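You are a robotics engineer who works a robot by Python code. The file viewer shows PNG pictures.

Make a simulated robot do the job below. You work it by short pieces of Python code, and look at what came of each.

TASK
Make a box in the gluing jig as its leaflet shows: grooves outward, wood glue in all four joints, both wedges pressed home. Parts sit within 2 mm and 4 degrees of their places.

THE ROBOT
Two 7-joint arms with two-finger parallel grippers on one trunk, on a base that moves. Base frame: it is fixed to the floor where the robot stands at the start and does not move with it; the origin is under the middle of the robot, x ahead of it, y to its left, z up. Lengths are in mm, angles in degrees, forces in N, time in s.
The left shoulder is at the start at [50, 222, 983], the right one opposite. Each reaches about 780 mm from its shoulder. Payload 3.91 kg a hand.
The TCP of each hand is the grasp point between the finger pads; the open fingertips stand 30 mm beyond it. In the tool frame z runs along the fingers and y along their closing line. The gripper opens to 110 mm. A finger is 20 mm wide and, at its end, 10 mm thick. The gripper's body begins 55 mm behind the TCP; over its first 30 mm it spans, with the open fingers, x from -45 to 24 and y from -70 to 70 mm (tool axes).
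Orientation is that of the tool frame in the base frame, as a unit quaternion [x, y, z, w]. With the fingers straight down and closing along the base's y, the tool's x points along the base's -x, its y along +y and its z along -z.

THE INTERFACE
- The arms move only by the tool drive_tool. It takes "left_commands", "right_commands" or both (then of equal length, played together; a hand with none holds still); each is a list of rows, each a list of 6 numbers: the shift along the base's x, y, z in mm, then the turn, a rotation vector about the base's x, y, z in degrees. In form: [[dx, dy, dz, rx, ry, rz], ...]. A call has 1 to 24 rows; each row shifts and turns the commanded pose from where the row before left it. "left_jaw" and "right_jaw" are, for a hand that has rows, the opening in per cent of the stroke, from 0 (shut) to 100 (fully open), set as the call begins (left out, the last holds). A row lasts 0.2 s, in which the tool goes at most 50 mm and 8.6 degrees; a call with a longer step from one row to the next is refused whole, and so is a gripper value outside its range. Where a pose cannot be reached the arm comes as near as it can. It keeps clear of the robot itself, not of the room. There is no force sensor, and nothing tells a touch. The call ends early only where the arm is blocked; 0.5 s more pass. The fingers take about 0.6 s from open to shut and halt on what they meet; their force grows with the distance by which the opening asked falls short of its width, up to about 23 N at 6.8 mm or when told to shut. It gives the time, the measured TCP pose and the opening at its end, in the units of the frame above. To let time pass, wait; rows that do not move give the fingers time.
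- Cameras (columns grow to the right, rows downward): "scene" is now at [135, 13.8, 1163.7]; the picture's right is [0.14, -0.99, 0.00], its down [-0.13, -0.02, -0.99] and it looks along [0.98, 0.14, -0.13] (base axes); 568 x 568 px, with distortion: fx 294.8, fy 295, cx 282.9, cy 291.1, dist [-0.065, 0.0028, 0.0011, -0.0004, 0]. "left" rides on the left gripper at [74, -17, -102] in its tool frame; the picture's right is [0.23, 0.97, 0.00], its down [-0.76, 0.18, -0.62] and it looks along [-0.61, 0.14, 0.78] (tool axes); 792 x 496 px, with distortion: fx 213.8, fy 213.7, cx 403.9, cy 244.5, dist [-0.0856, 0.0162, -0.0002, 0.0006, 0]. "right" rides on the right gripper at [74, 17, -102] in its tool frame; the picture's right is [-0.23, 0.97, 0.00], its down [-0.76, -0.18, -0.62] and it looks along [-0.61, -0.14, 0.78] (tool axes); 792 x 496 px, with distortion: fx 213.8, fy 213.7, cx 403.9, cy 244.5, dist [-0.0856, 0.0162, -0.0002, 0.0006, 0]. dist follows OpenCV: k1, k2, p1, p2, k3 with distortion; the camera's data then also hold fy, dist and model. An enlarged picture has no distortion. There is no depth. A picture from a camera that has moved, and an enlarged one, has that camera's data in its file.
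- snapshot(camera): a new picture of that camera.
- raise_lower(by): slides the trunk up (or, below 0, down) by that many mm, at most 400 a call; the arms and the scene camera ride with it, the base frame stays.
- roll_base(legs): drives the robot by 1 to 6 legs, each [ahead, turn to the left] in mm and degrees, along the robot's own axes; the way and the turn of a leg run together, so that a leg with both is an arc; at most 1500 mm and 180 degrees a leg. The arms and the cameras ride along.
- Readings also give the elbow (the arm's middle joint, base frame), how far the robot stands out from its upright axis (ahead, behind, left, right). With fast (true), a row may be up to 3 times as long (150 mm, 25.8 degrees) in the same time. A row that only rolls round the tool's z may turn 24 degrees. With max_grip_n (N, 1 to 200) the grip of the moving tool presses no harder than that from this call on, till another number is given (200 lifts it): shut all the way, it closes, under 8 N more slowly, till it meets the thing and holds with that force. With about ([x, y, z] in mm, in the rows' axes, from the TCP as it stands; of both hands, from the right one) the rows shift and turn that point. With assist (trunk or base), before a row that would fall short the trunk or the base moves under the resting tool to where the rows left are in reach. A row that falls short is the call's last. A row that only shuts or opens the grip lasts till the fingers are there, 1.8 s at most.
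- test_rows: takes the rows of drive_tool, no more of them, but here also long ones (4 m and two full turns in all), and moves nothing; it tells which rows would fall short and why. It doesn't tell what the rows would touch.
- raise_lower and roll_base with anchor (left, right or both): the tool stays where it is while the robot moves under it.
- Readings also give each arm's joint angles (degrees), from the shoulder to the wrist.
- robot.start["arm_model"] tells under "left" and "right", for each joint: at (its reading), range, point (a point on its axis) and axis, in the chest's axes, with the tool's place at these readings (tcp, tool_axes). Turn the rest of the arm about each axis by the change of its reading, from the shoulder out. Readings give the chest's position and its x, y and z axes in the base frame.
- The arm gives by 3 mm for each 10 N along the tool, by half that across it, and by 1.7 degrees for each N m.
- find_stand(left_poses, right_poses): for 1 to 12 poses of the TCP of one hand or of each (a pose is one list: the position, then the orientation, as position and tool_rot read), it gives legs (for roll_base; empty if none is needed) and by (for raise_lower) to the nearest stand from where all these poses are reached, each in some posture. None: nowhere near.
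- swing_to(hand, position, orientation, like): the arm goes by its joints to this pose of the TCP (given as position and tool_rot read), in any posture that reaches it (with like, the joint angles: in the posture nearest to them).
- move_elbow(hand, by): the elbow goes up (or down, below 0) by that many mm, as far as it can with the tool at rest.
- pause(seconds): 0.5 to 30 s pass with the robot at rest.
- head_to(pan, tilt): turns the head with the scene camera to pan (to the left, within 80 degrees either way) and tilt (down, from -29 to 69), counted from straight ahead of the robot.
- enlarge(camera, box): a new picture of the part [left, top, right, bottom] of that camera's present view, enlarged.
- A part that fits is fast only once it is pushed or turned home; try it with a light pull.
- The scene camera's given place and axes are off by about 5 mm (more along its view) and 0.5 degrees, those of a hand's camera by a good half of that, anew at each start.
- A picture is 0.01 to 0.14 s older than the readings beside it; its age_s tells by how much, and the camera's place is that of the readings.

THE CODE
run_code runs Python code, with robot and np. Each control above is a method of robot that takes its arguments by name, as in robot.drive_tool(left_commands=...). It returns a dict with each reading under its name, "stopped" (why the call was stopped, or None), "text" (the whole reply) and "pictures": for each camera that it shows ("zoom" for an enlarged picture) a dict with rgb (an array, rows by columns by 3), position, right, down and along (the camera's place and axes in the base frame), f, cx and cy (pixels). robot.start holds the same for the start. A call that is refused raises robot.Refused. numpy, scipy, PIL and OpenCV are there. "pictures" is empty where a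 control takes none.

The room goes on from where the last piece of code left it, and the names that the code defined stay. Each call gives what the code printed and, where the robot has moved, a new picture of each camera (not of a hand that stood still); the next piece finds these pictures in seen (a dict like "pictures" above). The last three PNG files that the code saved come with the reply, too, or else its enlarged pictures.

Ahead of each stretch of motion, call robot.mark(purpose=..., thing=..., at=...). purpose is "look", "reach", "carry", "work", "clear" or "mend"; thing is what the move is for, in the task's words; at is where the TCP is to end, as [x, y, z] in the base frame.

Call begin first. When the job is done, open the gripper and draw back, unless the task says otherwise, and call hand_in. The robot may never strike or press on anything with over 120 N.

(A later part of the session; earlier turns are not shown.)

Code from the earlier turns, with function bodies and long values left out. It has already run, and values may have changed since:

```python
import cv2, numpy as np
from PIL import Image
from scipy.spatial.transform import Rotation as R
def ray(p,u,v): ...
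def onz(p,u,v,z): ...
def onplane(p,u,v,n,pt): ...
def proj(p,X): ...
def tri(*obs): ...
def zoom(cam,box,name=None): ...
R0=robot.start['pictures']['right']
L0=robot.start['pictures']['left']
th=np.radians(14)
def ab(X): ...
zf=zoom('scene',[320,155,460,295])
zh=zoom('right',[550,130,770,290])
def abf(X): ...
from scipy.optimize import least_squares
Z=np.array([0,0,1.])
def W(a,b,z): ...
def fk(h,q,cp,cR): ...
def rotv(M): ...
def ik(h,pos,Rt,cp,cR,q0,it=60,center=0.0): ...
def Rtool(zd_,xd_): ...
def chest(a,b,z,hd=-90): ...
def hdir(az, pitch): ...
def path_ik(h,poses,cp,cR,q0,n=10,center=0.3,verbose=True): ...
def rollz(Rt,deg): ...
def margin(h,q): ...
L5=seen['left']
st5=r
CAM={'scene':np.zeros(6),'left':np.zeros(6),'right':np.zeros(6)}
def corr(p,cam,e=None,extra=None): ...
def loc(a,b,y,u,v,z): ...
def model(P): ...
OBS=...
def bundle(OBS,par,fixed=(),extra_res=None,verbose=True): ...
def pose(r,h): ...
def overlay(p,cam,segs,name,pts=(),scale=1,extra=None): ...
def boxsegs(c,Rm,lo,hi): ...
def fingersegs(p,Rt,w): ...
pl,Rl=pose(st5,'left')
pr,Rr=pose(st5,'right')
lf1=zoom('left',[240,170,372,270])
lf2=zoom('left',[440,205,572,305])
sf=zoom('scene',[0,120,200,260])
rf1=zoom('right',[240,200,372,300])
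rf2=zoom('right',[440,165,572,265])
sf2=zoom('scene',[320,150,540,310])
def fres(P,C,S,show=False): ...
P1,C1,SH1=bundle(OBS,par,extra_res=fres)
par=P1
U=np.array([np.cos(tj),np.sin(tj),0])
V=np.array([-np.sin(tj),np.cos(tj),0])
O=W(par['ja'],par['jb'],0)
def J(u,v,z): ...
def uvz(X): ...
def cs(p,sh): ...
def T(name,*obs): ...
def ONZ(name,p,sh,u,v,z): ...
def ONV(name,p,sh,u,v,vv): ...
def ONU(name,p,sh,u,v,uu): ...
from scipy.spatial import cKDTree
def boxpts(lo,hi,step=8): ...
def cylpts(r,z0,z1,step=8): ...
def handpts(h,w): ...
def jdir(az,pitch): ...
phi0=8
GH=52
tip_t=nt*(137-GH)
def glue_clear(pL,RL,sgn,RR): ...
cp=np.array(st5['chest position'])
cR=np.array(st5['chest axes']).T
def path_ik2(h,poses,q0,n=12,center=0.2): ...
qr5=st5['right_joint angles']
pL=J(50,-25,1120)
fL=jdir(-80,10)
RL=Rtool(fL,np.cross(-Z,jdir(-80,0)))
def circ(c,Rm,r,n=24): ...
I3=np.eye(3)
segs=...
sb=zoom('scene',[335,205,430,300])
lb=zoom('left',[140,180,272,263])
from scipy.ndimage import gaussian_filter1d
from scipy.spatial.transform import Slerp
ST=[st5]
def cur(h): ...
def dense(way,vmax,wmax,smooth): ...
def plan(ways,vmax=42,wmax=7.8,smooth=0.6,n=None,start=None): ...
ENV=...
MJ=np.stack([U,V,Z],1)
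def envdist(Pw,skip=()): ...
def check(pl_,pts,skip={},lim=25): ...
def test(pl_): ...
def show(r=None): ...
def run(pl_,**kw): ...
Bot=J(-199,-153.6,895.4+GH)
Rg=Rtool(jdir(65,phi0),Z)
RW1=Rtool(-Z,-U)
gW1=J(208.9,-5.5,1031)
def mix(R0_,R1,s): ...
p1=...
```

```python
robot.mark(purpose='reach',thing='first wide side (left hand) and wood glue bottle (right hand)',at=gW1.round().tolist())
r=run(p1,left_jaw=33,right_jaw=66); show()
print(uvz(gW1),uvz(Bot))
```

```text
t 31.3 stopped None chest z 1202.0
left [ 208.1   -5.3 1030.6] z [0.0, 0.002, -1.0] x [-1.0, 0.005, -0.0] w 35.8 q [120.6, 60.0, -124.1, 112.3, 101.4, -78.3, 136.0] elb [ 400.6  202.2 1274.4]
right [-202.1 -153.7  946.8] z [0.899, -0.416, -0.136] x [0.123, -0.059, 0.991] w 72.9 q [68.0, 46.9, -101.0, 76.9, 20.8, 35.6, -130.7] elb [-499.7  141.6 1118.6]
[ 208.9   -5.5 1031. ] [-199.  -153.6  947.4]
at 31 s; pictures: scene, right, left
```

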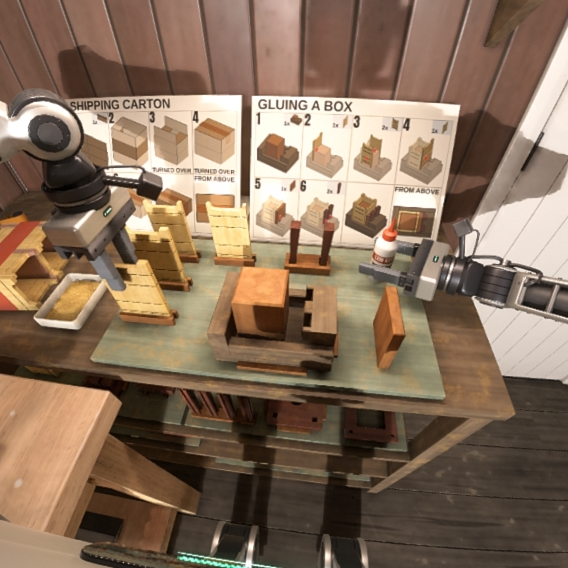

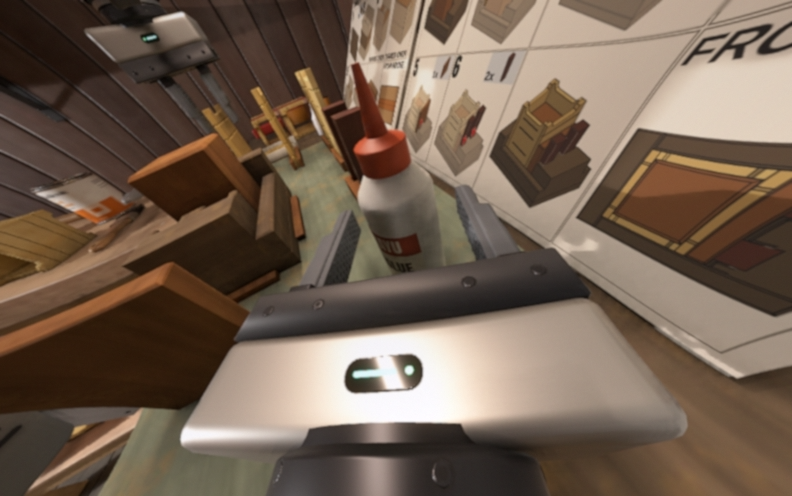

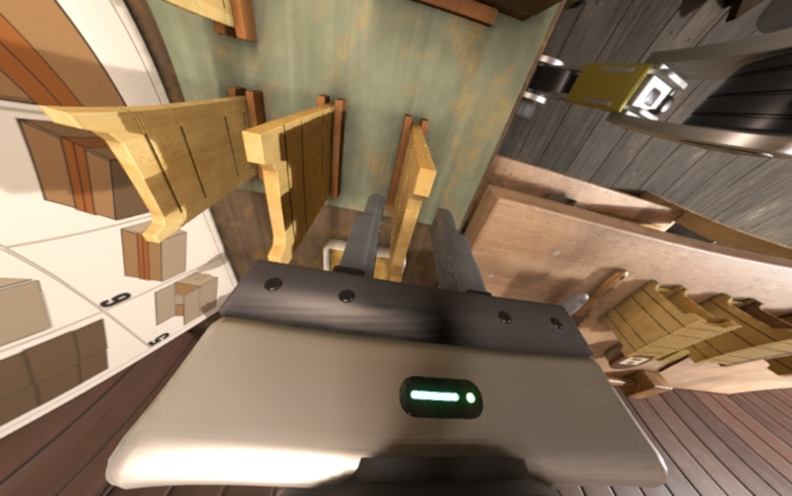

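```python
st6=ST[-1];S6=seen['scene'];L6=seen['left'];R6=seen['right']
def sideseg(c,Rm,hw,top=139.5):  # c: bottom centre; Rm cols: width, thickness, up
    return boxsegs(c,Rm,(-hw,-4,0),(hw,4,top))
a1=zoom('left',[300,90,520,290]);overlay(a1,'left',sideseg(J(208.9,-5.5,895.2),MJ,44)+sideseg(J(209.2,-85,895.2),MJ,44)+fingersegs(*pose(st6,'left'),35.8),'o1.png')
segs=[]
for z_,r_ in((0,19.5),(83,19.5),(95,11.5),(107,11.5),(137,1.5)): segs+=circ(J(-199,-153.6,895.4+z_),I3,r_)
a2=zoom('right',[280,50,520,290]);overlay(a2,'right',segs+fingersegs(*pose(st6,'right'),72.9),'o2.png')
a3=zoom('right',[570,110,792,330],'o3.png')
```

```text
at 31 s; pictures: o1.png, o2.png, o3.png
```

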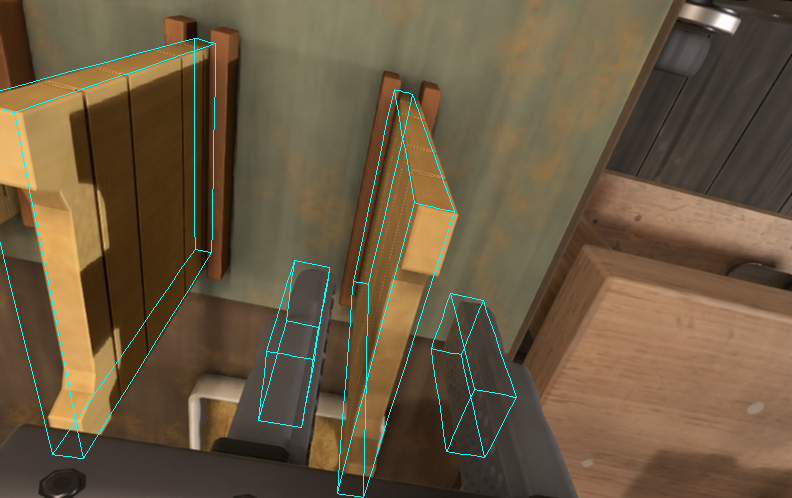

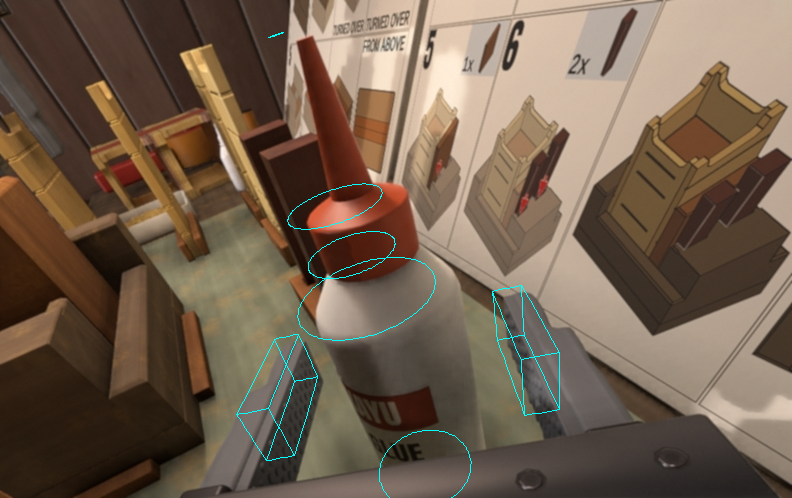

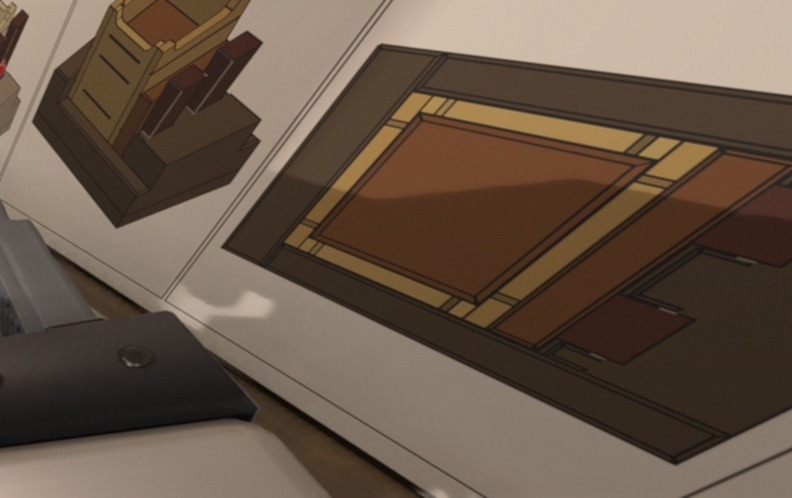

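```python
def envsegs(names): 
    s=[]
    for k in names: s+=boxsegs(O,MJ,*ENV[k])
    return s
b1=zoom('right',[110,50,380,320]);overlay(b1,'right',envsegs(['core','block','wall','Wb','Na','Nb','wedge1','wedge2','board'])+segs,'o1.png',scale=2)
b2=zoom('scene',[345,205,440,300]);overlay(b2,'scene',segs+fingersegs(*pose(st6,'right'),72.9),'o2.png',scale=2)
print(b1['f'],b1['rgb'].shape,a2['f'])
```

```text
351.8 (498, 792, 3) 408.9
at 31 s; pictures: o1.png, o2.png
```

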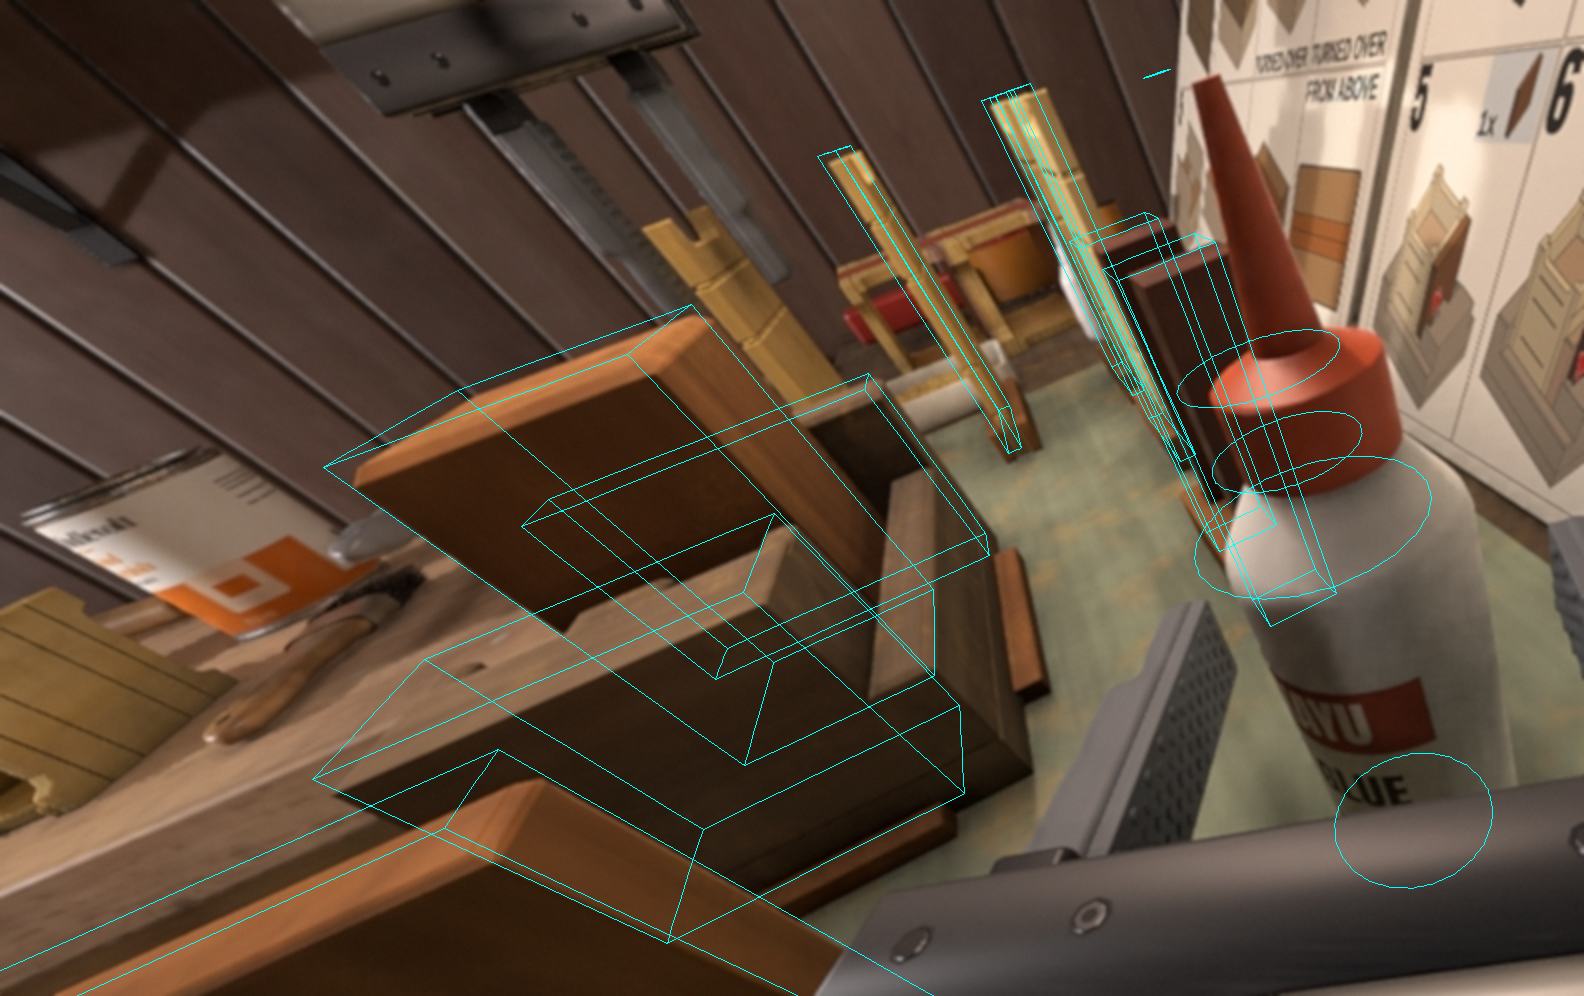

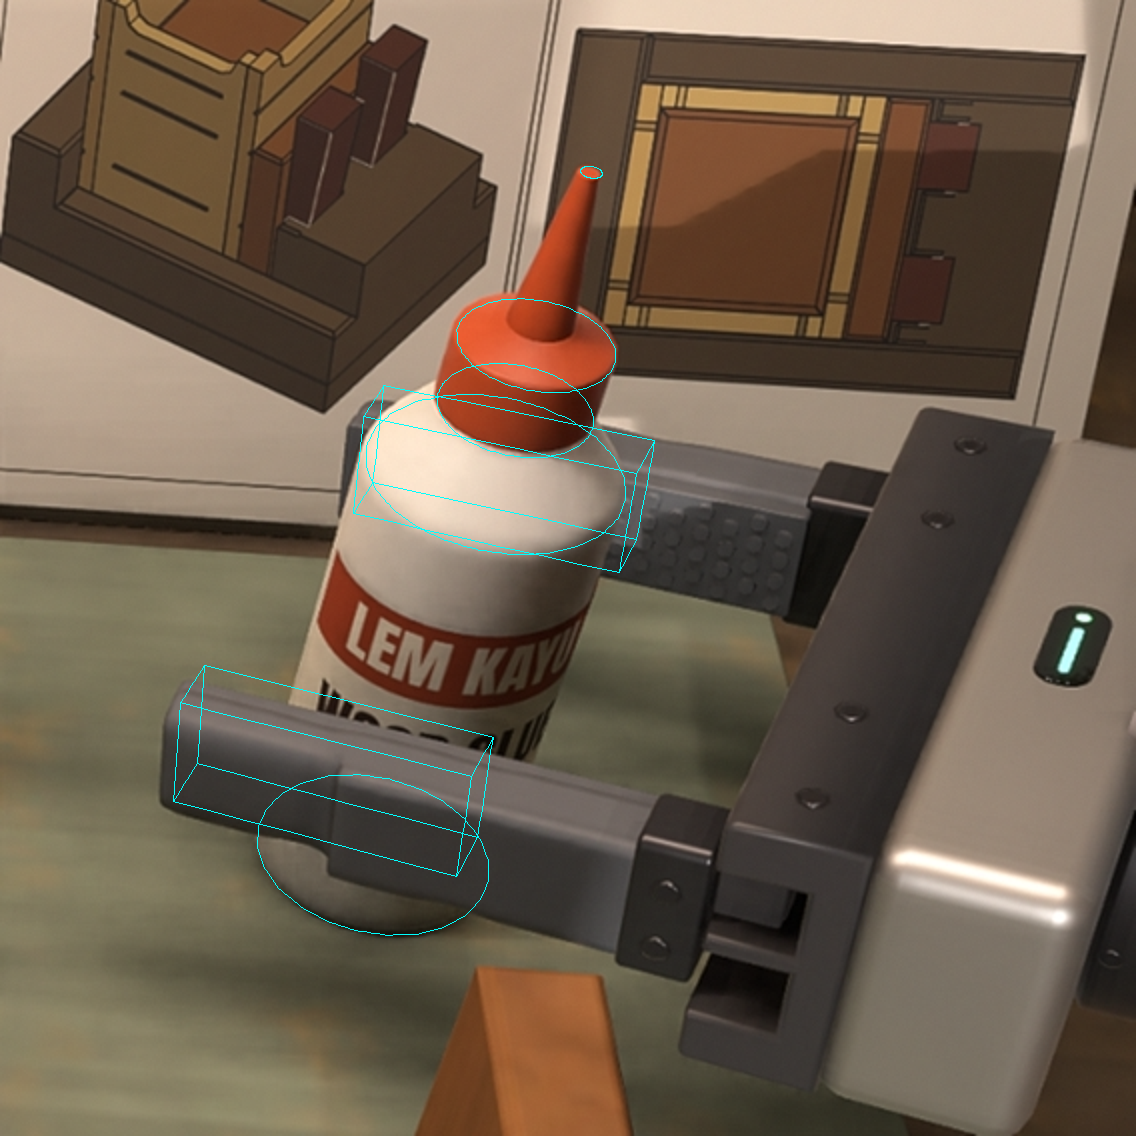

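```python
c1=zoom('right',[120,130,320,320]);c2=zoom('right',[235,55,395,185]);c3=zoom('left',[30,80,300,270])
```

```text
at 31 s; pictures: 071_zoom.png, 072_zoom.png, 073_zoom.png
```

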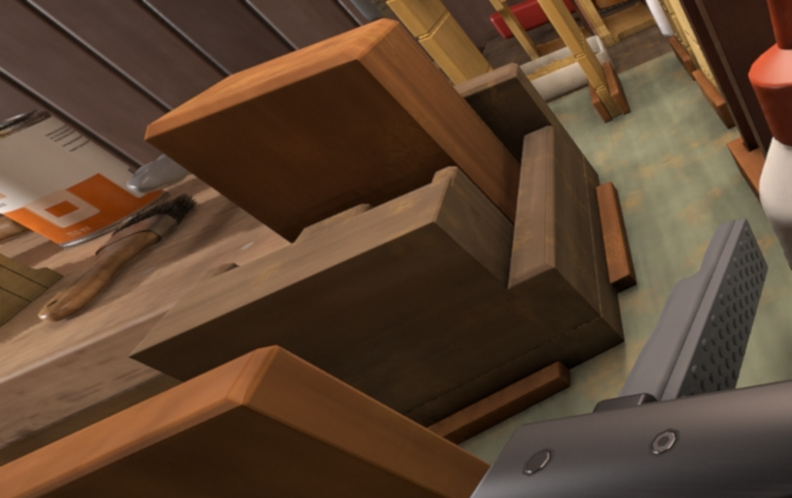

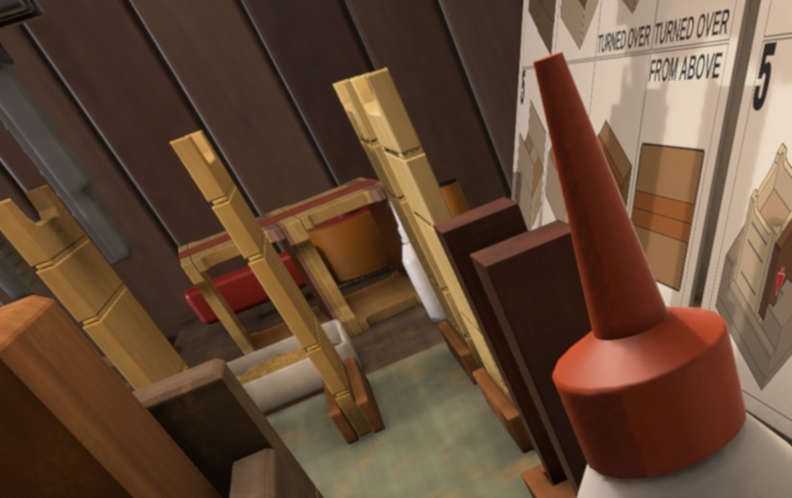

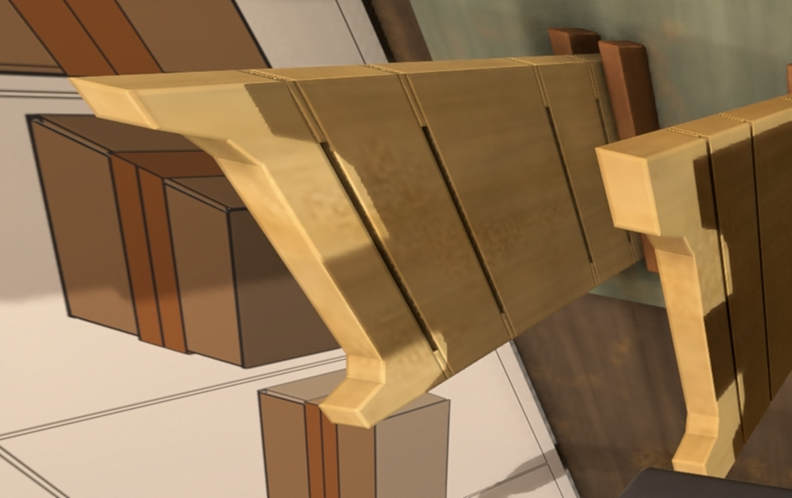

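```python
c4=zoom('scene',[75,215,170,310]);overlay(c4,'scene',fingersegs(*pose(st6,'left'),35.8),'o1.png',scale=2);c5=zoom('left',[350,160,482,243],'o2.png');c6=zoom('right',[300,170,500,290],'o3.png')
```

```text
at 31 s; pictures: o1.png, o2.png, o3.png
```

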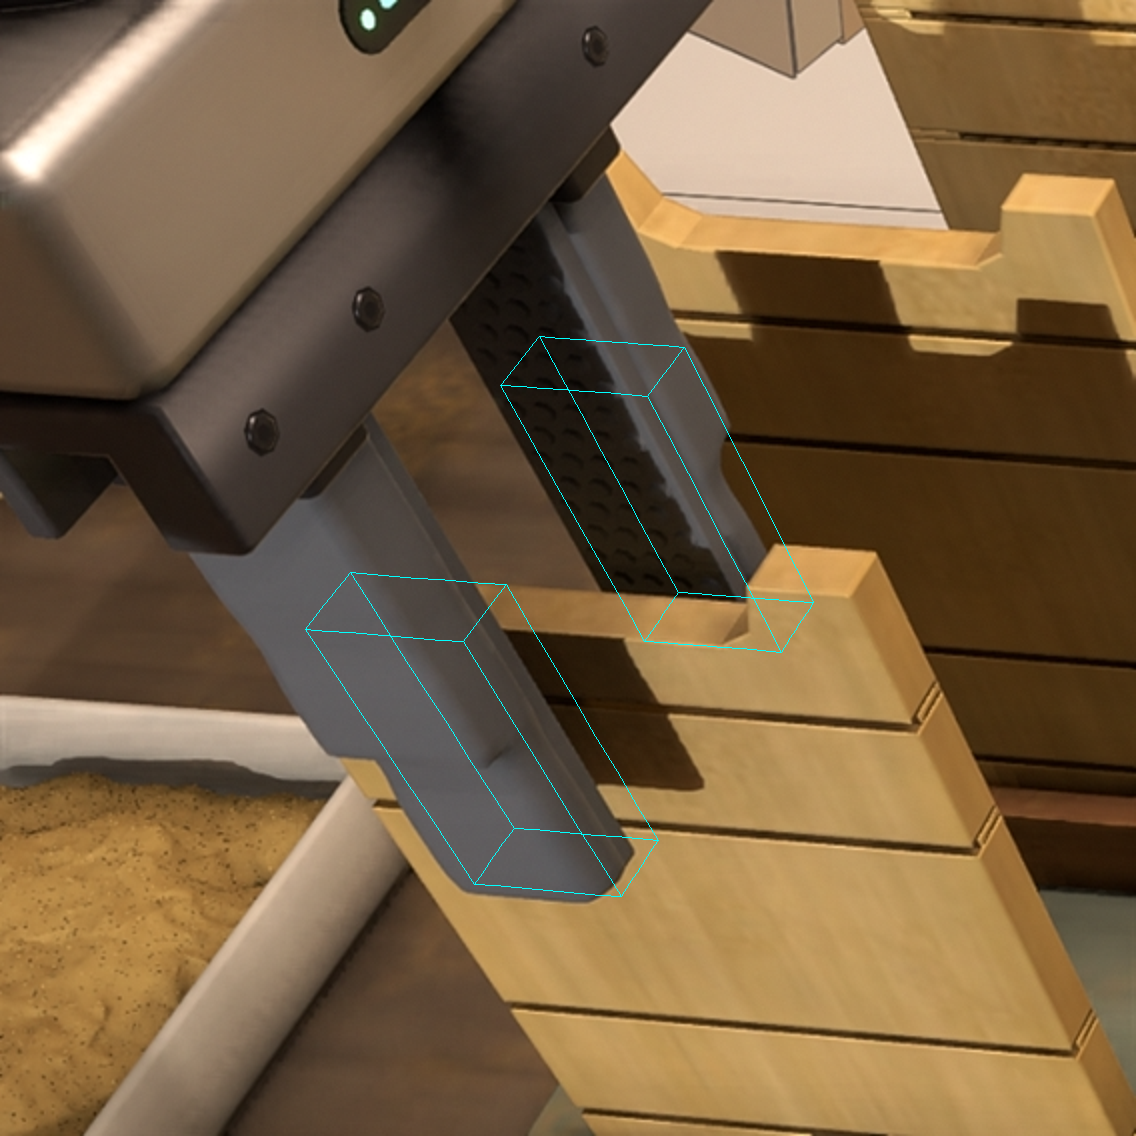

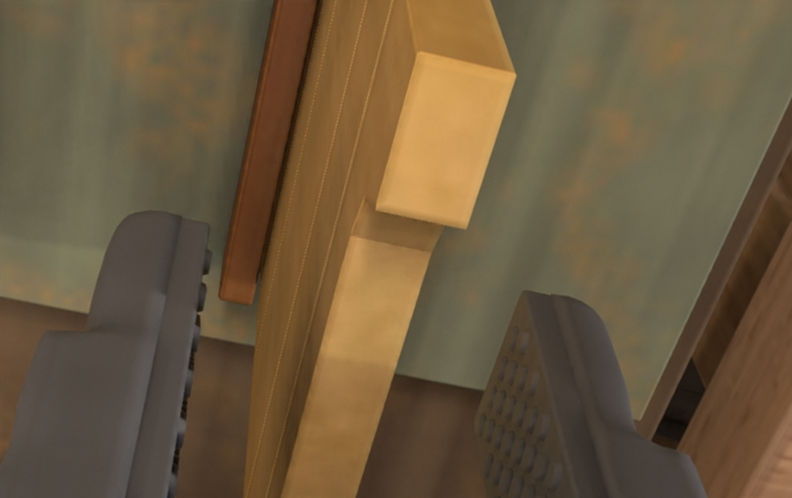

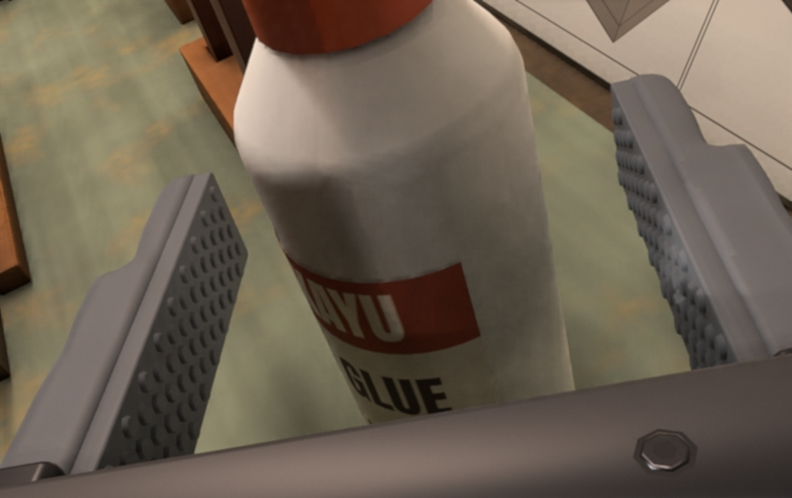

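```python
_model=model
def model(P):
    m=_model(P); m['bBR']=loc(P['ja'],P['jb'],P['jy'],P['bo'],-P['hv'],P['mz']); return m
OBS2=OBS+[(c1,'right','r6',dict(cBR=(360,62),cFR=(145,138),kOB=(437,221),kOF=(131,357),bBR=(623,340),wOB=(519,66),PtBR=(243,406))),
(c2,'right','r6',dict(tip=(549,59),WbBR=(202,131),WbFL=(170,142),NaBR=(387,68),NbFL=(333,83))),
(c3,'left','l6',dict(NbBR=(69,78),NbFR=(129,89),NbFL=(371,429),WbBR=(596,149),WbFR=(646,158))),
(c5,'left','l6',dict(WaBR=(417,52),WaFR=(516,73))),
(c4,'scene','s6',dict(WaFR=(425.5,297.5),WaBR=(437,276),WbFR=(546.5,106.5),WbBR=(556,89))),
(b2,'scene','s6',dict(tip=(295.3,85.8),PtBL=(237.5,484),PtBR=(302,488)))]
pl6,Rl6=pose(st6,'left');pr6,Rr6=pose(st6,'right')
HP={'l5':(pl,Rl,110),'r5':(pr,Rr,109.9),'l6':(pl6,Rl6,35.8),'r6':(pr6,Rr6,72.9)}
FO2=[(lf1,'left','l5',[((1,-1),(524,92)),((-1,-1),(524,210))],None),(lf2,'left','l5',[((1,1),(279,68)),((-1,1),(231,168))],None),
(rf1,'right','r5',[((1,-1),(523,80)),((-1,-1),(574,176))],None),(rf2,'right','r5',[((1,1),(266,99)),((-1,1),(266,220))],None),
(sf,'scene','l5',[((1,1),(207.3,391.3)),((-1,1),(231.8,362.8)),((1,-1),(474.8,404.8))],'s5'),
(sf2,'scene','r5',[((1,-1),(355.3,422.3)),((-1,-1),(335.3,385.8)),((1,1),(57.3,416.3))],'s5'),
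(c5,'left','l6',[((1,-1),(210,224)),((1,1),(523,292)),((-1,1),(474,425))],None),(c6,'right','r6',[((1,-1),(213,173)),((-1,-1),(248,252)),((1,1),(611,84))],None),
(c4,'scene','l6',[((1,1),(317.3,425.8))],'s6'),(b2,'scene','r6',[((1,-1),(94.8,339.8)),((1,1),(173.3,213.8))],'s6')]
CAMT={'left':np.array([74,-17,-102.]),'right':np.array([74,17,-102.])}
def bundle2(OBS,FO,par,hs=(1.5,.25),verbose=True):
    keys=list(par); shots=sorted({o[2] for o in OBS}); cams=list(CAM)
    def unpack(x):
        P=dict(zip(keys,x)); i=len(keys)
        C={c:x[i+6*k:i+6*k+6] for k,c in enumerate(cams)}; i+=18
        return P,C,{s:x[i+6*k:i+6*k+6] for k,s in enumerate(shots)}
    def res(x,show=False):
        P,C,S=unpack(x); m=model(P); out=[[(P['fw']-9.7)/.4,(P['fo']-.5)/.7,(P['fz']-30)/.4]]
        for p,cam,sh,d in OBS:
            e=proj(corr(p,cam,C[cam],S[sh]),[m[k] for k in d])-np.array(list(d.values())); out.append(e.ravel()/1.2)
            if show and np.abs(e).max()>2.2: print(sh,{k:tuple(np.round(v,1).tolist()) for k,v in zip(d,e) if np.abs(v).max()>2.2})
        for p,cam,hs_,l,sh in FO:
            t,Rt,w=HP[hs_]; q=corr(p,cam,C[cam],S[sh] if sh else None)
            for (sx,sy),uv in l:
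                X=t+Rt@np.array([sx*P['fw'],sy*(w/2+P['fo']),P['fz']])
                if sh:
                    c=t+Rt@CAMT['left' if hs_[0]=='l' else 'right']; X=c+S[hs_][:3]+R.from_rotvec(np.radians(S[hs_][3:])).apply(X-c)
                e=proj(q,X)[0]-uv; out.append(e/(1.5 if sh else 2.5))
                if show and np.abs(e).max()>2.5: print('finger',cam,hs_,e)
        for c in cams: out.append(C[c]/(np.array([3,3,5,.3,.3,.3])*(1 if c=='scene' else .6)))
        for s in shots: out.append(S[s]/(np.array([.5]*3+[.05]*3) if s[0]=='s' else np.array([hs[0]]*3+[hs[1]]*3)))
        return np.concatenate(out)
    x0=np.r_[[par[k] for k in keys],np.concatenate([CAM[c] for c in cams]),np.zeros(6*len(shots))]
    s=least_squares(res,x0,loss='soft_l1',f_scale=1.5); P,C,S=unpack(s.x); print('cost',s.cost)
    if verbose:
        res(s.x,True)
        print({k:round(float(P[k]),1) for k in keys}); print({c:np.round(C[c],2).tolist() for c in C}); print({c:np.round(np.r_[S[c][:3]@MJ,S[c][3:]@MJ],2).tolist() for c in S})
    return P,C,S
par['fo']=.5
P2a,C2a,SH2a=bundle2(OBS2,FO2,par,hs=(.5,.08))
P2,C2,SH2=bundle2(OBS2,FO2,par,hs=(1.5,.3))
```

```text
cost 221.67855138806684
s5 {'wIF': (0.3, -2.3)}
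s4 {'WaFR': (-2.7, 0.1)}
r3 {'WaFL': (0.6, -2.5), 'WbFR': (-1.7, 2.6), 'WbBR': (-2.2, 1.3), 'WbFL': (1.9, -2.3), 'NbBR': (-2.2, 0.7)}
s3 {'PbFL': (-2.3, -0.2)}
r6 {'cBR': (-2.3, -3.2)}
r6 {'WbBR': (-14.7, 4.7), 'WbFL': (14.8, -6.6)}
finger left l5 [6.4 6.4]
finger left l5 [4.7 4.5]
finger left l5 [8.1 9.9]
finger left l5 [3.3 4.4]
finger right r5 [5.  7.1]
finger right r5 [3.6 5.3]
finger right r5 [9.1 4.5]
finger right r5 [ 9.  -1.1]
finger scene l5 [-3.4 -1.3]
finger left l6 [-15.5  -5.7]
finger left l6 [-10.1  -6.2]
finger left l6 [ -8.1 -11.4]
finger right r6 [-13.6  -6.3]
finger right r6 [-12.6  -5.4]
finger right r6 [-10.8  -5.6]
finger scene l6 [ 2.  -2.7]
finger scene r6 [-4.  -0.3]
finger scene r6 [-0.1 -2.5]
{'ja': 913.4, 'jb': -48.5, 'jy': -0.6, 'cu': 35.4, 'cv': 35.6, 'cl': 1008.7, 'wo': 70.0, 'wi': 44.2, 'hv': 61.9, 'wt': 969.5, 'wl': 968.8, 'bo': -109.7, 'bv': 44.6, 'bt': 971.5, 'mz': 894.2, 'ww': 43.9, 'nw': 36.0, 't2': 4.0, 'sz': 1033.8, 'Wa_a': 1123.0, 'Wa_b': -55.7, 'Wa_y': -0.7, 'Wb_a': 1122.3, 'Wb_b': -135.6, 'Wb_y': -0.4, 'Na_a': 1001.1, 'Na_b': -214.2, 'Na_y': -0.2, 'Nb_a': 1121.3, 'Nb_b': -215.7, 'Nb_y': -0.8, 'Pa': 723.8, 'Pb': -41.0, 'Py': -0.7, 'pt': 8.1, 'pw': 43.3, 'pz': 987.1, 'Ba': 711.8, 'Bb': -201.1, 'Bz': 1032.0, 'fw': 9.4, 'fo': 1.2, 'fz': 30.2}
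{'scene': [1.76, 6.39, 3.9, 0.01, -0.49, 0.35], 'left': [-3.76, -2.23, -2.12, -0.1, -0.04, 0.02], 'right': [0.47, 1.05, -5.23, -0.03, -0.04, 0.24]}
{'l5': [0.53, -0.39, -0.67, -0.01, -0.04, -0.01], 'l6': [0.15, -0.02, -0.08, -0.03, -0.03, -0.02], 'r3': [-0.49, -0.3, 0.32, -0.03, -0.01, -0.04], 'r5': [-1.02, 0.12, 0.33, -0.03, 0.06, -0.01], 'r6': [0.79, 1.39, 0.26, 0.08, -0.09, 0.07], 's3': [0.0, 0.2, -0.16, 0.02, -0.01, -0.01], 's4': [-0.06, 0.53, 0.03, 0.02, 0.0, 0.02], 's5': [0.03, -0.3, 0.07, -0.02, 0.02, 0.01], 's6': [0.0, -0.35, -0.21, -0.02, -0.01, -0.02]}
cost 206.27515809588687
s5 {'wIF': (0.1, -2.2)}
s4 {'WaFR': (-2.6, 0.0)}
r3 {'WbFL': (1.6, -2.3)}
s3 {'PbFL': (-2.2, -0.2)}
r6 {'cBR': (-2.2, -3.1), 'bBR': (2.6, 0.8)}
r6 {'WbBR': (-14.5, 4.9), 'WbFL': (15.2, -6.3)}
finger left l5 [9.  7.3]
finger left l5 [7.  4.9]
finger left l5 [ 6.7 10.9]
finger left l5 [2.2 5.1]
finger right r5 [2.7 6.2]
finger right r5 [1.2 4.6]
finger right r5 [6.6 5.5]
finger right r5 [ 6.2 -0.1]
finger scene l5 [-2.6 -1.1]
finger left l6 [-13.3  -4.4]
finger left l6 [-10.7  -5.2]
finger left l6 [ -8.7 -10.8]
finger right r6 [-15.2  -7. ]
finger right r6 [-14.3  -5.9]
finger right r6 [-12.9  -5.1]
finger scene r6 [-4.5 -0.2]
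{'ja': 913.7, 'jb': -48.6, 'jy': -0.6, 'cu': 35.4, 'cv': 35.5, 'cl': 1009.4, 'wo': 70.0, 'wi': 44.2, 'hv': 61.8, 'wt': 970.3, 'wl': 969.6, 'bo': -109.6, 'bv': 44.5, 'bt': 972.2, 'mz': 894.9, 'ww': 43.9, 'nw': 36.1, 't2': 4.0, 'sz': 1034.5, 'Wa_a': 1123.3, 'Wa_b': -55.8, 'Wa_y': -0.6, 'Wb_a': 1122.6, 'Wb_b': -135.7, 'Wb_y': -0.4, 'Na_a': 1001.4, 'Na_b': -214.1, 'Na_y': -0.3, 'Nb_a': 1121.6, 'Nb_b': -215.8, 'Nb_y': -0.8, 'Pa': 724.3, 'Pb': -41.1, 'Py': -0.7, 'pt': 8.0, 'pw': 43.3, 'pz': 987.8, 'Ba': 712.4, 'Bb': -201.0, 'Bz': 1032.5, 'fw': 9.4, 'fo': 1.1, 'fz': 30.0}
{'scene': [1.86, 5.63, 3.95, -0.01, -0.54, 0.36], 'left': [-3.95, -1.94, -2.66, -0.01, -0.0, -0.03], 'right': [0.5, 1.22, -5.15, 0.0, 0.09, 0.12]}
{'l5': [1.1, -0.95, -0.7, -0.05, -0.04, -0.09], 'l6': [0.4, 0.31, -0.41, -0.17, -0.19, -0.12], 'r3': [-2.16, -0.99, 2.14, 0.02, 0.04, -0.04], 'r5': [-0.75, 0.06, 0.75, -0.1, 0.1, -0.11], 'r6': [1.64, 1.46, 0.9, 0.29, -0.18, 0.07], 's3': [0.07, 0.13, -0.1, 0.02, -0.01, -0.01], 's4': [-0.08, 0.42, -0.02, 0.02, 0.0, 0.01], 's5': [-0.02, -0.18, 0.1, -0.02, 0.01, 0.01], 's6': [-0.01, -0.32, -0.21, -0.01, -0.02, -0.01]}
at 31 s; pictures: none, as the robot has not moved
```

```python
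np.set_printoptions(precision=2,suppress=True,linewidth=170)
for n,p,(t,Rt,w) in (('l5',lf1,HP['l5']),('l6',c5,HP['l6']),('r5',rf1,HP['r5']),('r6',c6,HP['r6']),('L0',L0,pose(robot.start,'left')+(0,)),('R0',R0,pose(robot.start,'right')+(0,))):
    print(n,(p['position']-t)@Rt, np.round(p['along']@Rt,4).tolist(),np.round(p['right']@Rt,4).tolist(),p['f'],p['cx'],p['cy'])
print(st6['left_tool_rot'],st6['right_tool_rot'])
# fixed screws on the gripper body as a check
for n,p in (('L5',L5),('L6',L6)): 
    Image.fromarray(p['rgb'][150:350,200:600]).resize((1200,600),Image.BICUBIC).save(n+'.png')
```

```text
l5 [  74.19  -17.7  -102.13] [-0.607, 0.1424, 0.7818] [0.2263, 0.974, -0.0018] 1004.5 880.4 371.7
l6 [  72.3   -15.41 -102.15] [-0.6048, 0.1452, 0.783] [0.2286, 0.9735, -0.0039] 1252.6 322.6 506.9
r5 [  74.3    15.04 -101.61] [-0.6073, -0.1412, 0.7818] [-0.2273, 0.9738, -0.0006] 1007.2 880.0 221.1
r6 [  72.56   17.64 -103.05] [-0.6097, -0.1405, 0.7801] [-0.2267, 0.974, -0.0018] 822.4 412.5 307.0
L0 [ 71.73 -16.45 -99.07] [-0.6063, 0.1425, 0.7823] [0.2263, 0.9741, -0.0019] 213.8 403.9 244.5
R0 [  74.4    16.4  -101.67] [-0.6074, -0.1438, 0.7812] [-0.2286, 0.9735, 0.0014] 213.8 403.9 244.5
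[-0.114, 0.993, 0.001, 0.0] [0.75, -0.076, 0.654, 0.065]
at 31 s; pictures: L5.png, L6.png
```

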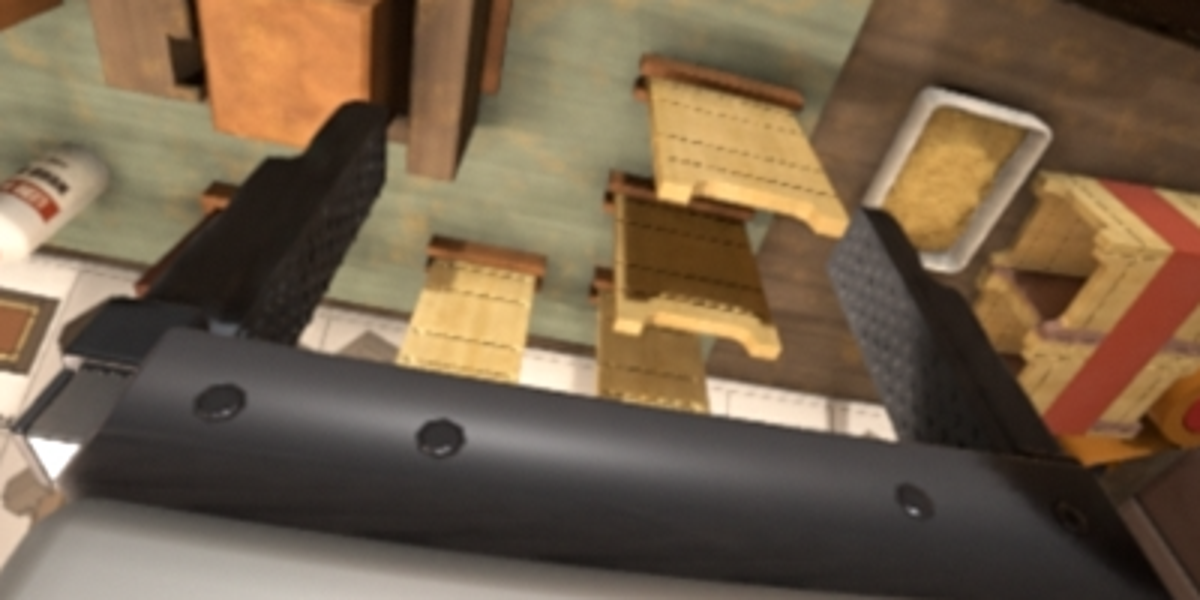

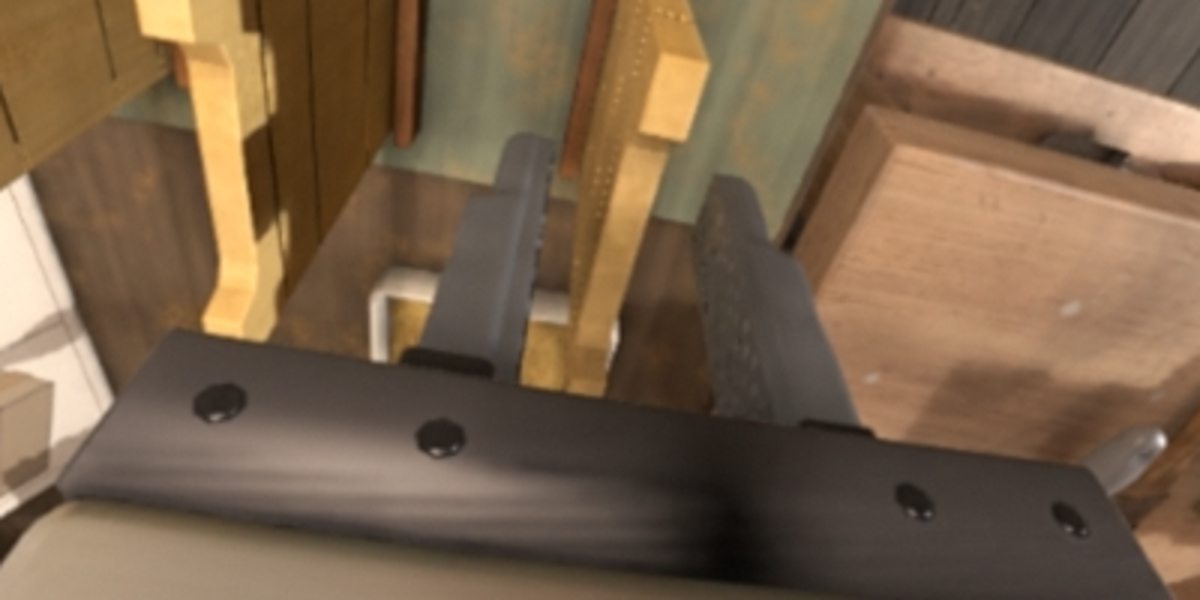

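```python
def nomR(h):
    s=1 if h=='right' else -1
    r_=np.array([-.2272*s,.9738,0]);a_=np.array([-.607,-.1418*s,.7817]);a_/=np.linalg.norm(a_);r_-=a_*(r_@a_);r_/=np.linalg.norm(r_)
    return np.stack([r_,np.cross(a_,r_),a_],1)
def camM(p):
    M=np.stack([p['right'],p['down'],p['along']],1).astype(float);Uu,_,Vt=np.linalg.svd(M);return Uu@Vt
def tool_from_cam(p,h):
    Rt=camM(p)@nomR(h).T; return np.array(p['position'])-Rt@CAMT[h],Rt
READ=dict(HP); READ['r3']=(np.array([732.7,206.5,1148.4]),R.from_quat([0.586,0.81,0.001,0]).as_matrix(),110)
PIC={'l5':lf1,'r5':rf1,'l6':c5,'r6':c6,'r3':zh}
hn=lambda s:'left' if s[0]=='l' else 'right'
HP={s:tool_from_cam(PIC[s],hn(s))+(READ[s][2],) for s in PIC}
OBS2[-5]=(c2,'right','r6',dict(tip=(549,59),WbBL=(202,131),WbFR=(170,142),NaBR=(387,68),NbFL=(333,83)))
def bundle3(OBS,FO,par,sc=(.8,.1),ss=(.8,.1),verbose=True):
    keys=list(par); shots=sorted({o[2] for o in OBS}); cams=list(CAM)
    def unpack(x):
        P=dict(zip(keys,x)); i=len(keys)
        C={c:x[i+6*k:i+6*k+6] for k,c in enumerate(cams)}; i+=18
        return P,C,{s:x[i+6*k:i+6*k+6] for k,s in enumerate(shots)}
    def tw(s,S,X):
        t,Rt,w=HP[s]; c=t+Rt@CAMT[hn(s)]; return c+S[s][:3]+R.from_rotvec(np.radians(S[s][3:])).apply(X-c)
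    def res(x,show=False):
        P,C,S=unpack(x); m=model(P); out=[[(P['fw']-9.7)/.4,(P['fo']-.5)/.7,(P['fz']-30)/.4]]
        for p,cam,sh,d in OBS:
            e=proj(corr(p,cam,C[cam],S[sh]),[m[k] for k in d])-np.array(list(d.values())); out.append(e.ravel()/1.2)
            if show and np.abs(e).max()>2.2: print(sh,{k:tuple(np.round(v,1).tolist()) for k,v in zip(d,e) if np.abs(v).max()>2.2})
        for p,cam,hs_,l,sh in FO:
            t,Rt,w=HP[hs_]; q=corr(p,cam,C[cam],S[sh] if sh else None)
            for (sx,sy),uv in l:
                X=t+Rt@np.array([sx*P['fw'],sy*(w/2+P['fo']),P['fz']])
                if sh: X=tw(hs_,S,X)
                e=proj(q,X)[0]-uv; out.append(e/(1.5 if sh else 2.5))
                if show and np.abs(e).max()>2.5: print('finger',cam,hs_,e)
        for c in cams: out.append(C[c]/(np.array([3,3,5,.3,.3,.3])*(1 if c=='scene' else .6)))
        for s in shots:
            sg=ss if s[0]=='s' else sc; out.append(S[s]/np.array([sg[0]]*3+[sg[1]]*3))
            if s in HP:
                d=tw(s,S,HP[s][0])-READ[s][0]; out.append(d/1.0)
                if show: print(s,'true tcp',uvz(tw(s,S,HP[s][0])),'minus reading',d@MJ)
        return np.concatenate(out)
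    x0=np.r_[[par[k] for k in keys],np.concatenate([CAM[c] for c in cams]),np.zeros(6*len(shots))]
    s=least_squares(res,x0,loss='soft_l1',f_scale=1.5); P,C,S=unpack(s.x); print('cost',s.cost)
    if verbose:
        res(s.x,True)
        print({k:round(float(P[k]),1) for k in keys}); print({c:np.round(C[c],2).tolist() for c in C}); print({c:np.round(np.r_[S[c][:3]@MJ,S[c][3:]@MJ],2).tolist() for c in S})
    return P,C,S
P2,C2,SH2=bundle3(OBS2,FO2,par)
```

```text
cost 89.90876741605321
s5 {'wIF': (0.1, -2.3)}
s4 {'WaFR': (-2.6, 0.0)}
r6 {'cBR': (-1.9, -3.2), 'bBR': (2.7, 1.4)}
l6 {'WbFR': (-0.1, 2.4)}
finger left l5 [4.16 3.01]
finger right r5 [ 0.32 -3.28]
finger scene l5 [-2.85 -0.75]
finger left l6 [-0.43 -3.61]
l5 true tcp [ 133.4   49.6 1171.4] minus reading [-0.19 -0.05 -0.26]
l6 true tcp [ 209.    -4.3 1030.6] minus reading [ 0.95  0.96 -0.01]
r3 true tcp [-155.2   68.7 1147.5] minus reading [-0.59 -0.37 -0.9 ]
r5 true tcp [-154.1   71.  1147.7] minus reading [-1.62  0.09  0.12]
r6 true tcp [-202.2 -153.2  945.8] minus reading [-0.15  0.49 -0.95]
{'ja': 913.6, 'jb': -48.7, 'jy': -0.7, 'cu': 35.5, 'cv': 35.6, 'cl': 1008.7, 'wo': 70.0, 'wi': 44.2, 'hv': 61.9, 'wt': 969.6, 'wl': 968.8, 'bo': -109.7, 'bv': 44.6, 'bt': 971.5, 'mz': 894.1, 'ww': 43.9, 'nw': 36.0, 't2': 4.0, 'sz': 1034.0, 'Wa_a': 1123.2, 'Wa_b': -56.0, 'Wa_y': -0.7, 'Wb_a': 1122.4, 'Wb_b': -136.0, 'Wb_y': -0.7, 'Na_a': 1001.0, 'Na_b': -214.2, 'Na_y': -0.4, 'Nb_a': 1121.2, 'Nb_b': -215.9, 'Nb_y': -0.8, 'Pa': 723.9, 'Pb': -41.0, 'Py': -0.7, 'pt': 8.0, 'pw': 43.4, 'pz': 987.0, 'Ba': 711.8, 'Bb': -200.9, 'Bz': 1031.9, 'fw': 9.6, 'fo': 0.9, 'fz': 30.1}
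{'scene': [1.46, 6.23, 3.86, 0.01, -0.46, 0.4], 'left': [-3.15, -1.49, -1.33, -0.03, -0.14, 0.09], 'right': [-0.27, 1.86, -5.05, 0.02, -0.1, 0.15]}
{'l5': [0.33, -0.22, -0.42, -0.01, -0.05, 0.01], 'l6': [-0.48, -0.87, 0.01, -0.09, -0.0, -0.01], 'r3': [-0.4, -0.14, 1.59, -0.01, -0.01, -0.01], 'r5': [0.37, -0.02, 0.48, -0.01, 0.04, -0.01], 'r6': [1.43, 0.42, 0.55, 0.1, -0.09, 0.0], 's3': [0.11, 0.21, -0.15, 0.03, -0.02, -0.01], 's4': [-0.13, 0.44, 0.09, 0.03, -0.0, 0.03], 's5': [-0.17, -0.34, -0.1, -0.03, -0.01, 0.02], 's6': [0.08, -0.17, -0.25, -0.03, -0.02, -0.03]}
at 31 s; pictures: none, as the robot has not moved
```

```python
CAM.update(C2);par=P2;SH1=SH2
tj=th+np.radians(par['jy']); U=np.array([np.cos(tj),np.sin(tj),0]);V=np.array([-np.sin(tj),np.cos(tj),0]); O=W(par['ja'],par['jb'],0);MJ=np.stack([U,V,Z],1)
MZ=894.1;FZ=909.1
for n in('Wa','Wb','Na','Nb'): print(n,uvz(W(par[n+'_a'],par[n+'_b'],par['sz'])))
print('P',uvz(W(par['Pa'],par['Pb'],par['pz'])),'B',uvz(W(par['Ba'],par['Bb'],par['Bz'])))
def row(du=0,dv=0,dz=0,rv=(0,0,0)): return np.r_[du*U+dv*V+dz*Z,MJ@np.array(rv,float)].round(3).tolist()
def drive(**kw):
    r=robot.drive_tool(**kw); ST.append(r)
    if r['stopped']: print(r['text'])
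    return r
robot.mark(purpose='reach',thing='first wide side',at=gW1.round().tolist())
r=drive(left_commands=[row(-.3,-1.2),row(),row()],left_jaw=0)
robot.mark(purpose='reach',thing='wood glue bottle',at=Bot.round().tolist())
r=drive(right_commands=[row(1,-2.4,.7)]+[row()]*6,right_jaw=0,max_grip_n=6);show()
```

```text
Wa [ 209.7   -4.9 1034. ]
Wb [ 209.8  -84.8 1034. ]
Na [  89.4 -164.4 1034. ]
Nb [ 209.6 -164.7 1034. ]
P [-189.7    5.4  987. ] B [-199.9 -154.6 1031.9]
t 33.9 stopped None chest z 1202.0
left [ 210.9   -6.3 1030.8] z [0.0, 0.002, -1.0] x [-1.0, 0.004, -0.0] w 7.4 q [120.4, 59.8, -124.0, 111.8, 101.5, -78.2, 135.7] elb [ 400.5  206.5 1275.4]
right [-200.6 -154.7  948. ] z [0.898, -0.417, -0.14] x [0.127, -0.059, 0.99] w 46.1 q [68.3, 46.7, -100.9, 76.7, 20.7, 35.6, -130.4] elb [-501.5  142.6 1118.5]
at 34 s; pictures: scene, right, left
```

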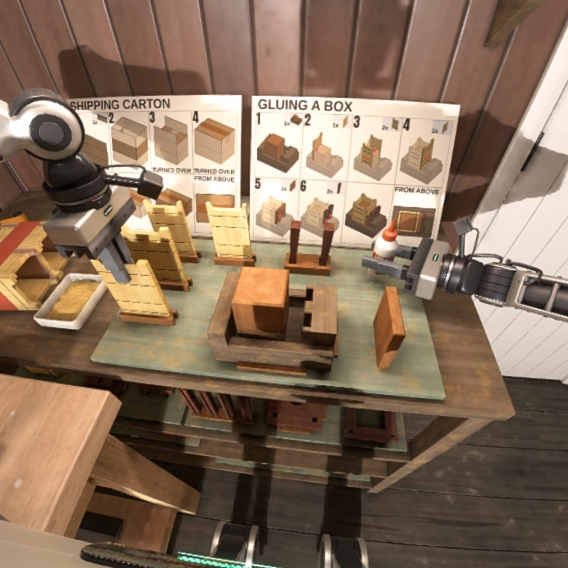

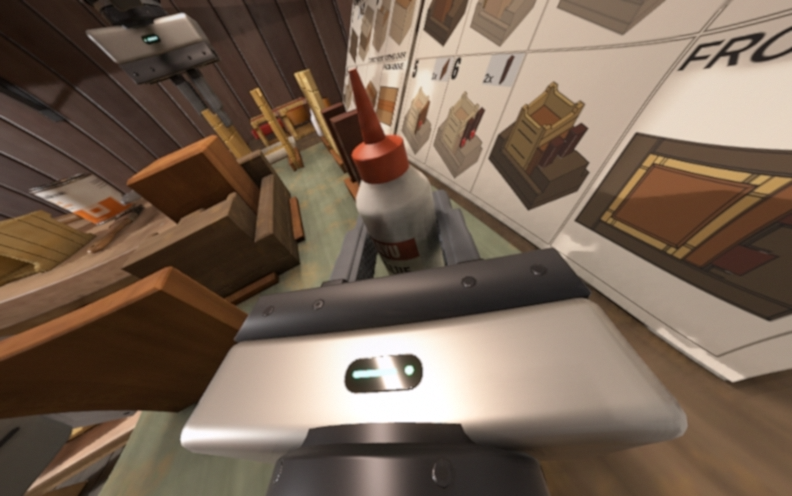

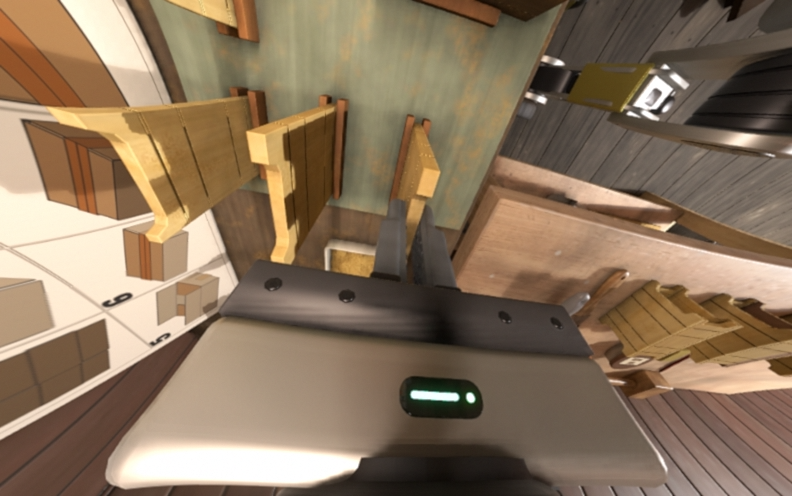

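```python
r=robot.snapshot(camera='right');print(r['text'])
z_=zoom('right',[300,50,500,290])
```

```text
taken
at 34 s; pictures: 081_zoom.png
```

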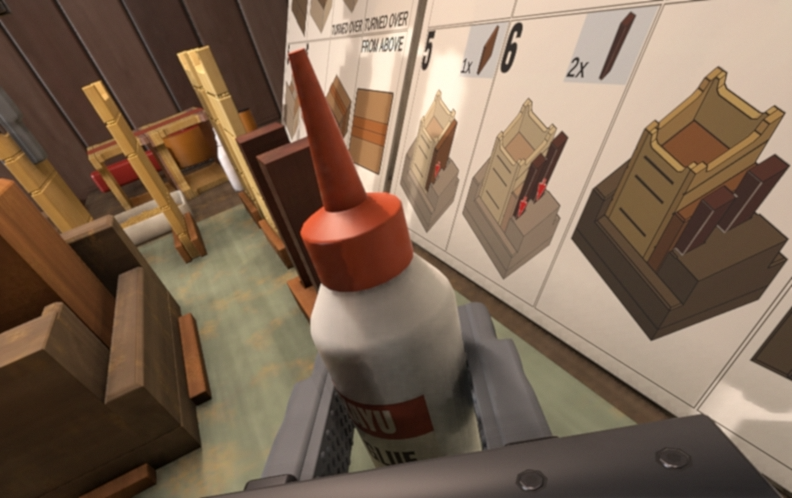

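```python
robot.mark(purpose='carry',thing='first wide side',at=J(210,-5,1070).round().tolist())
r=drive(left_commands=[row(dz=5),row(dz=12),row(dz=14),row(dz=9)]);show()
```

```text
t 35.8 stopped None chest z 1202.0
left [ 211.2   -8.2 1070.6] z [-0.002, 0.002, -1.0] x [-1.0, 0.004, 0.002] w 7.4 q [124.0, 59.8, -120.7, 110.3, 105.5, -84.1, 134.5] elb [ 397.8  205.9 1288.7]
right [-200.6 -154.8  948. ] z [0.898, -0.417, -0.139] x [0.126, -0.059, 0.99] w 38.9 q [68.3, 46.7, -101.0, 76.7, 20.7, 35.6, -130.4] elb [-501.5  142.6 1118.5]
at 36 s; pictures: scene, left
```

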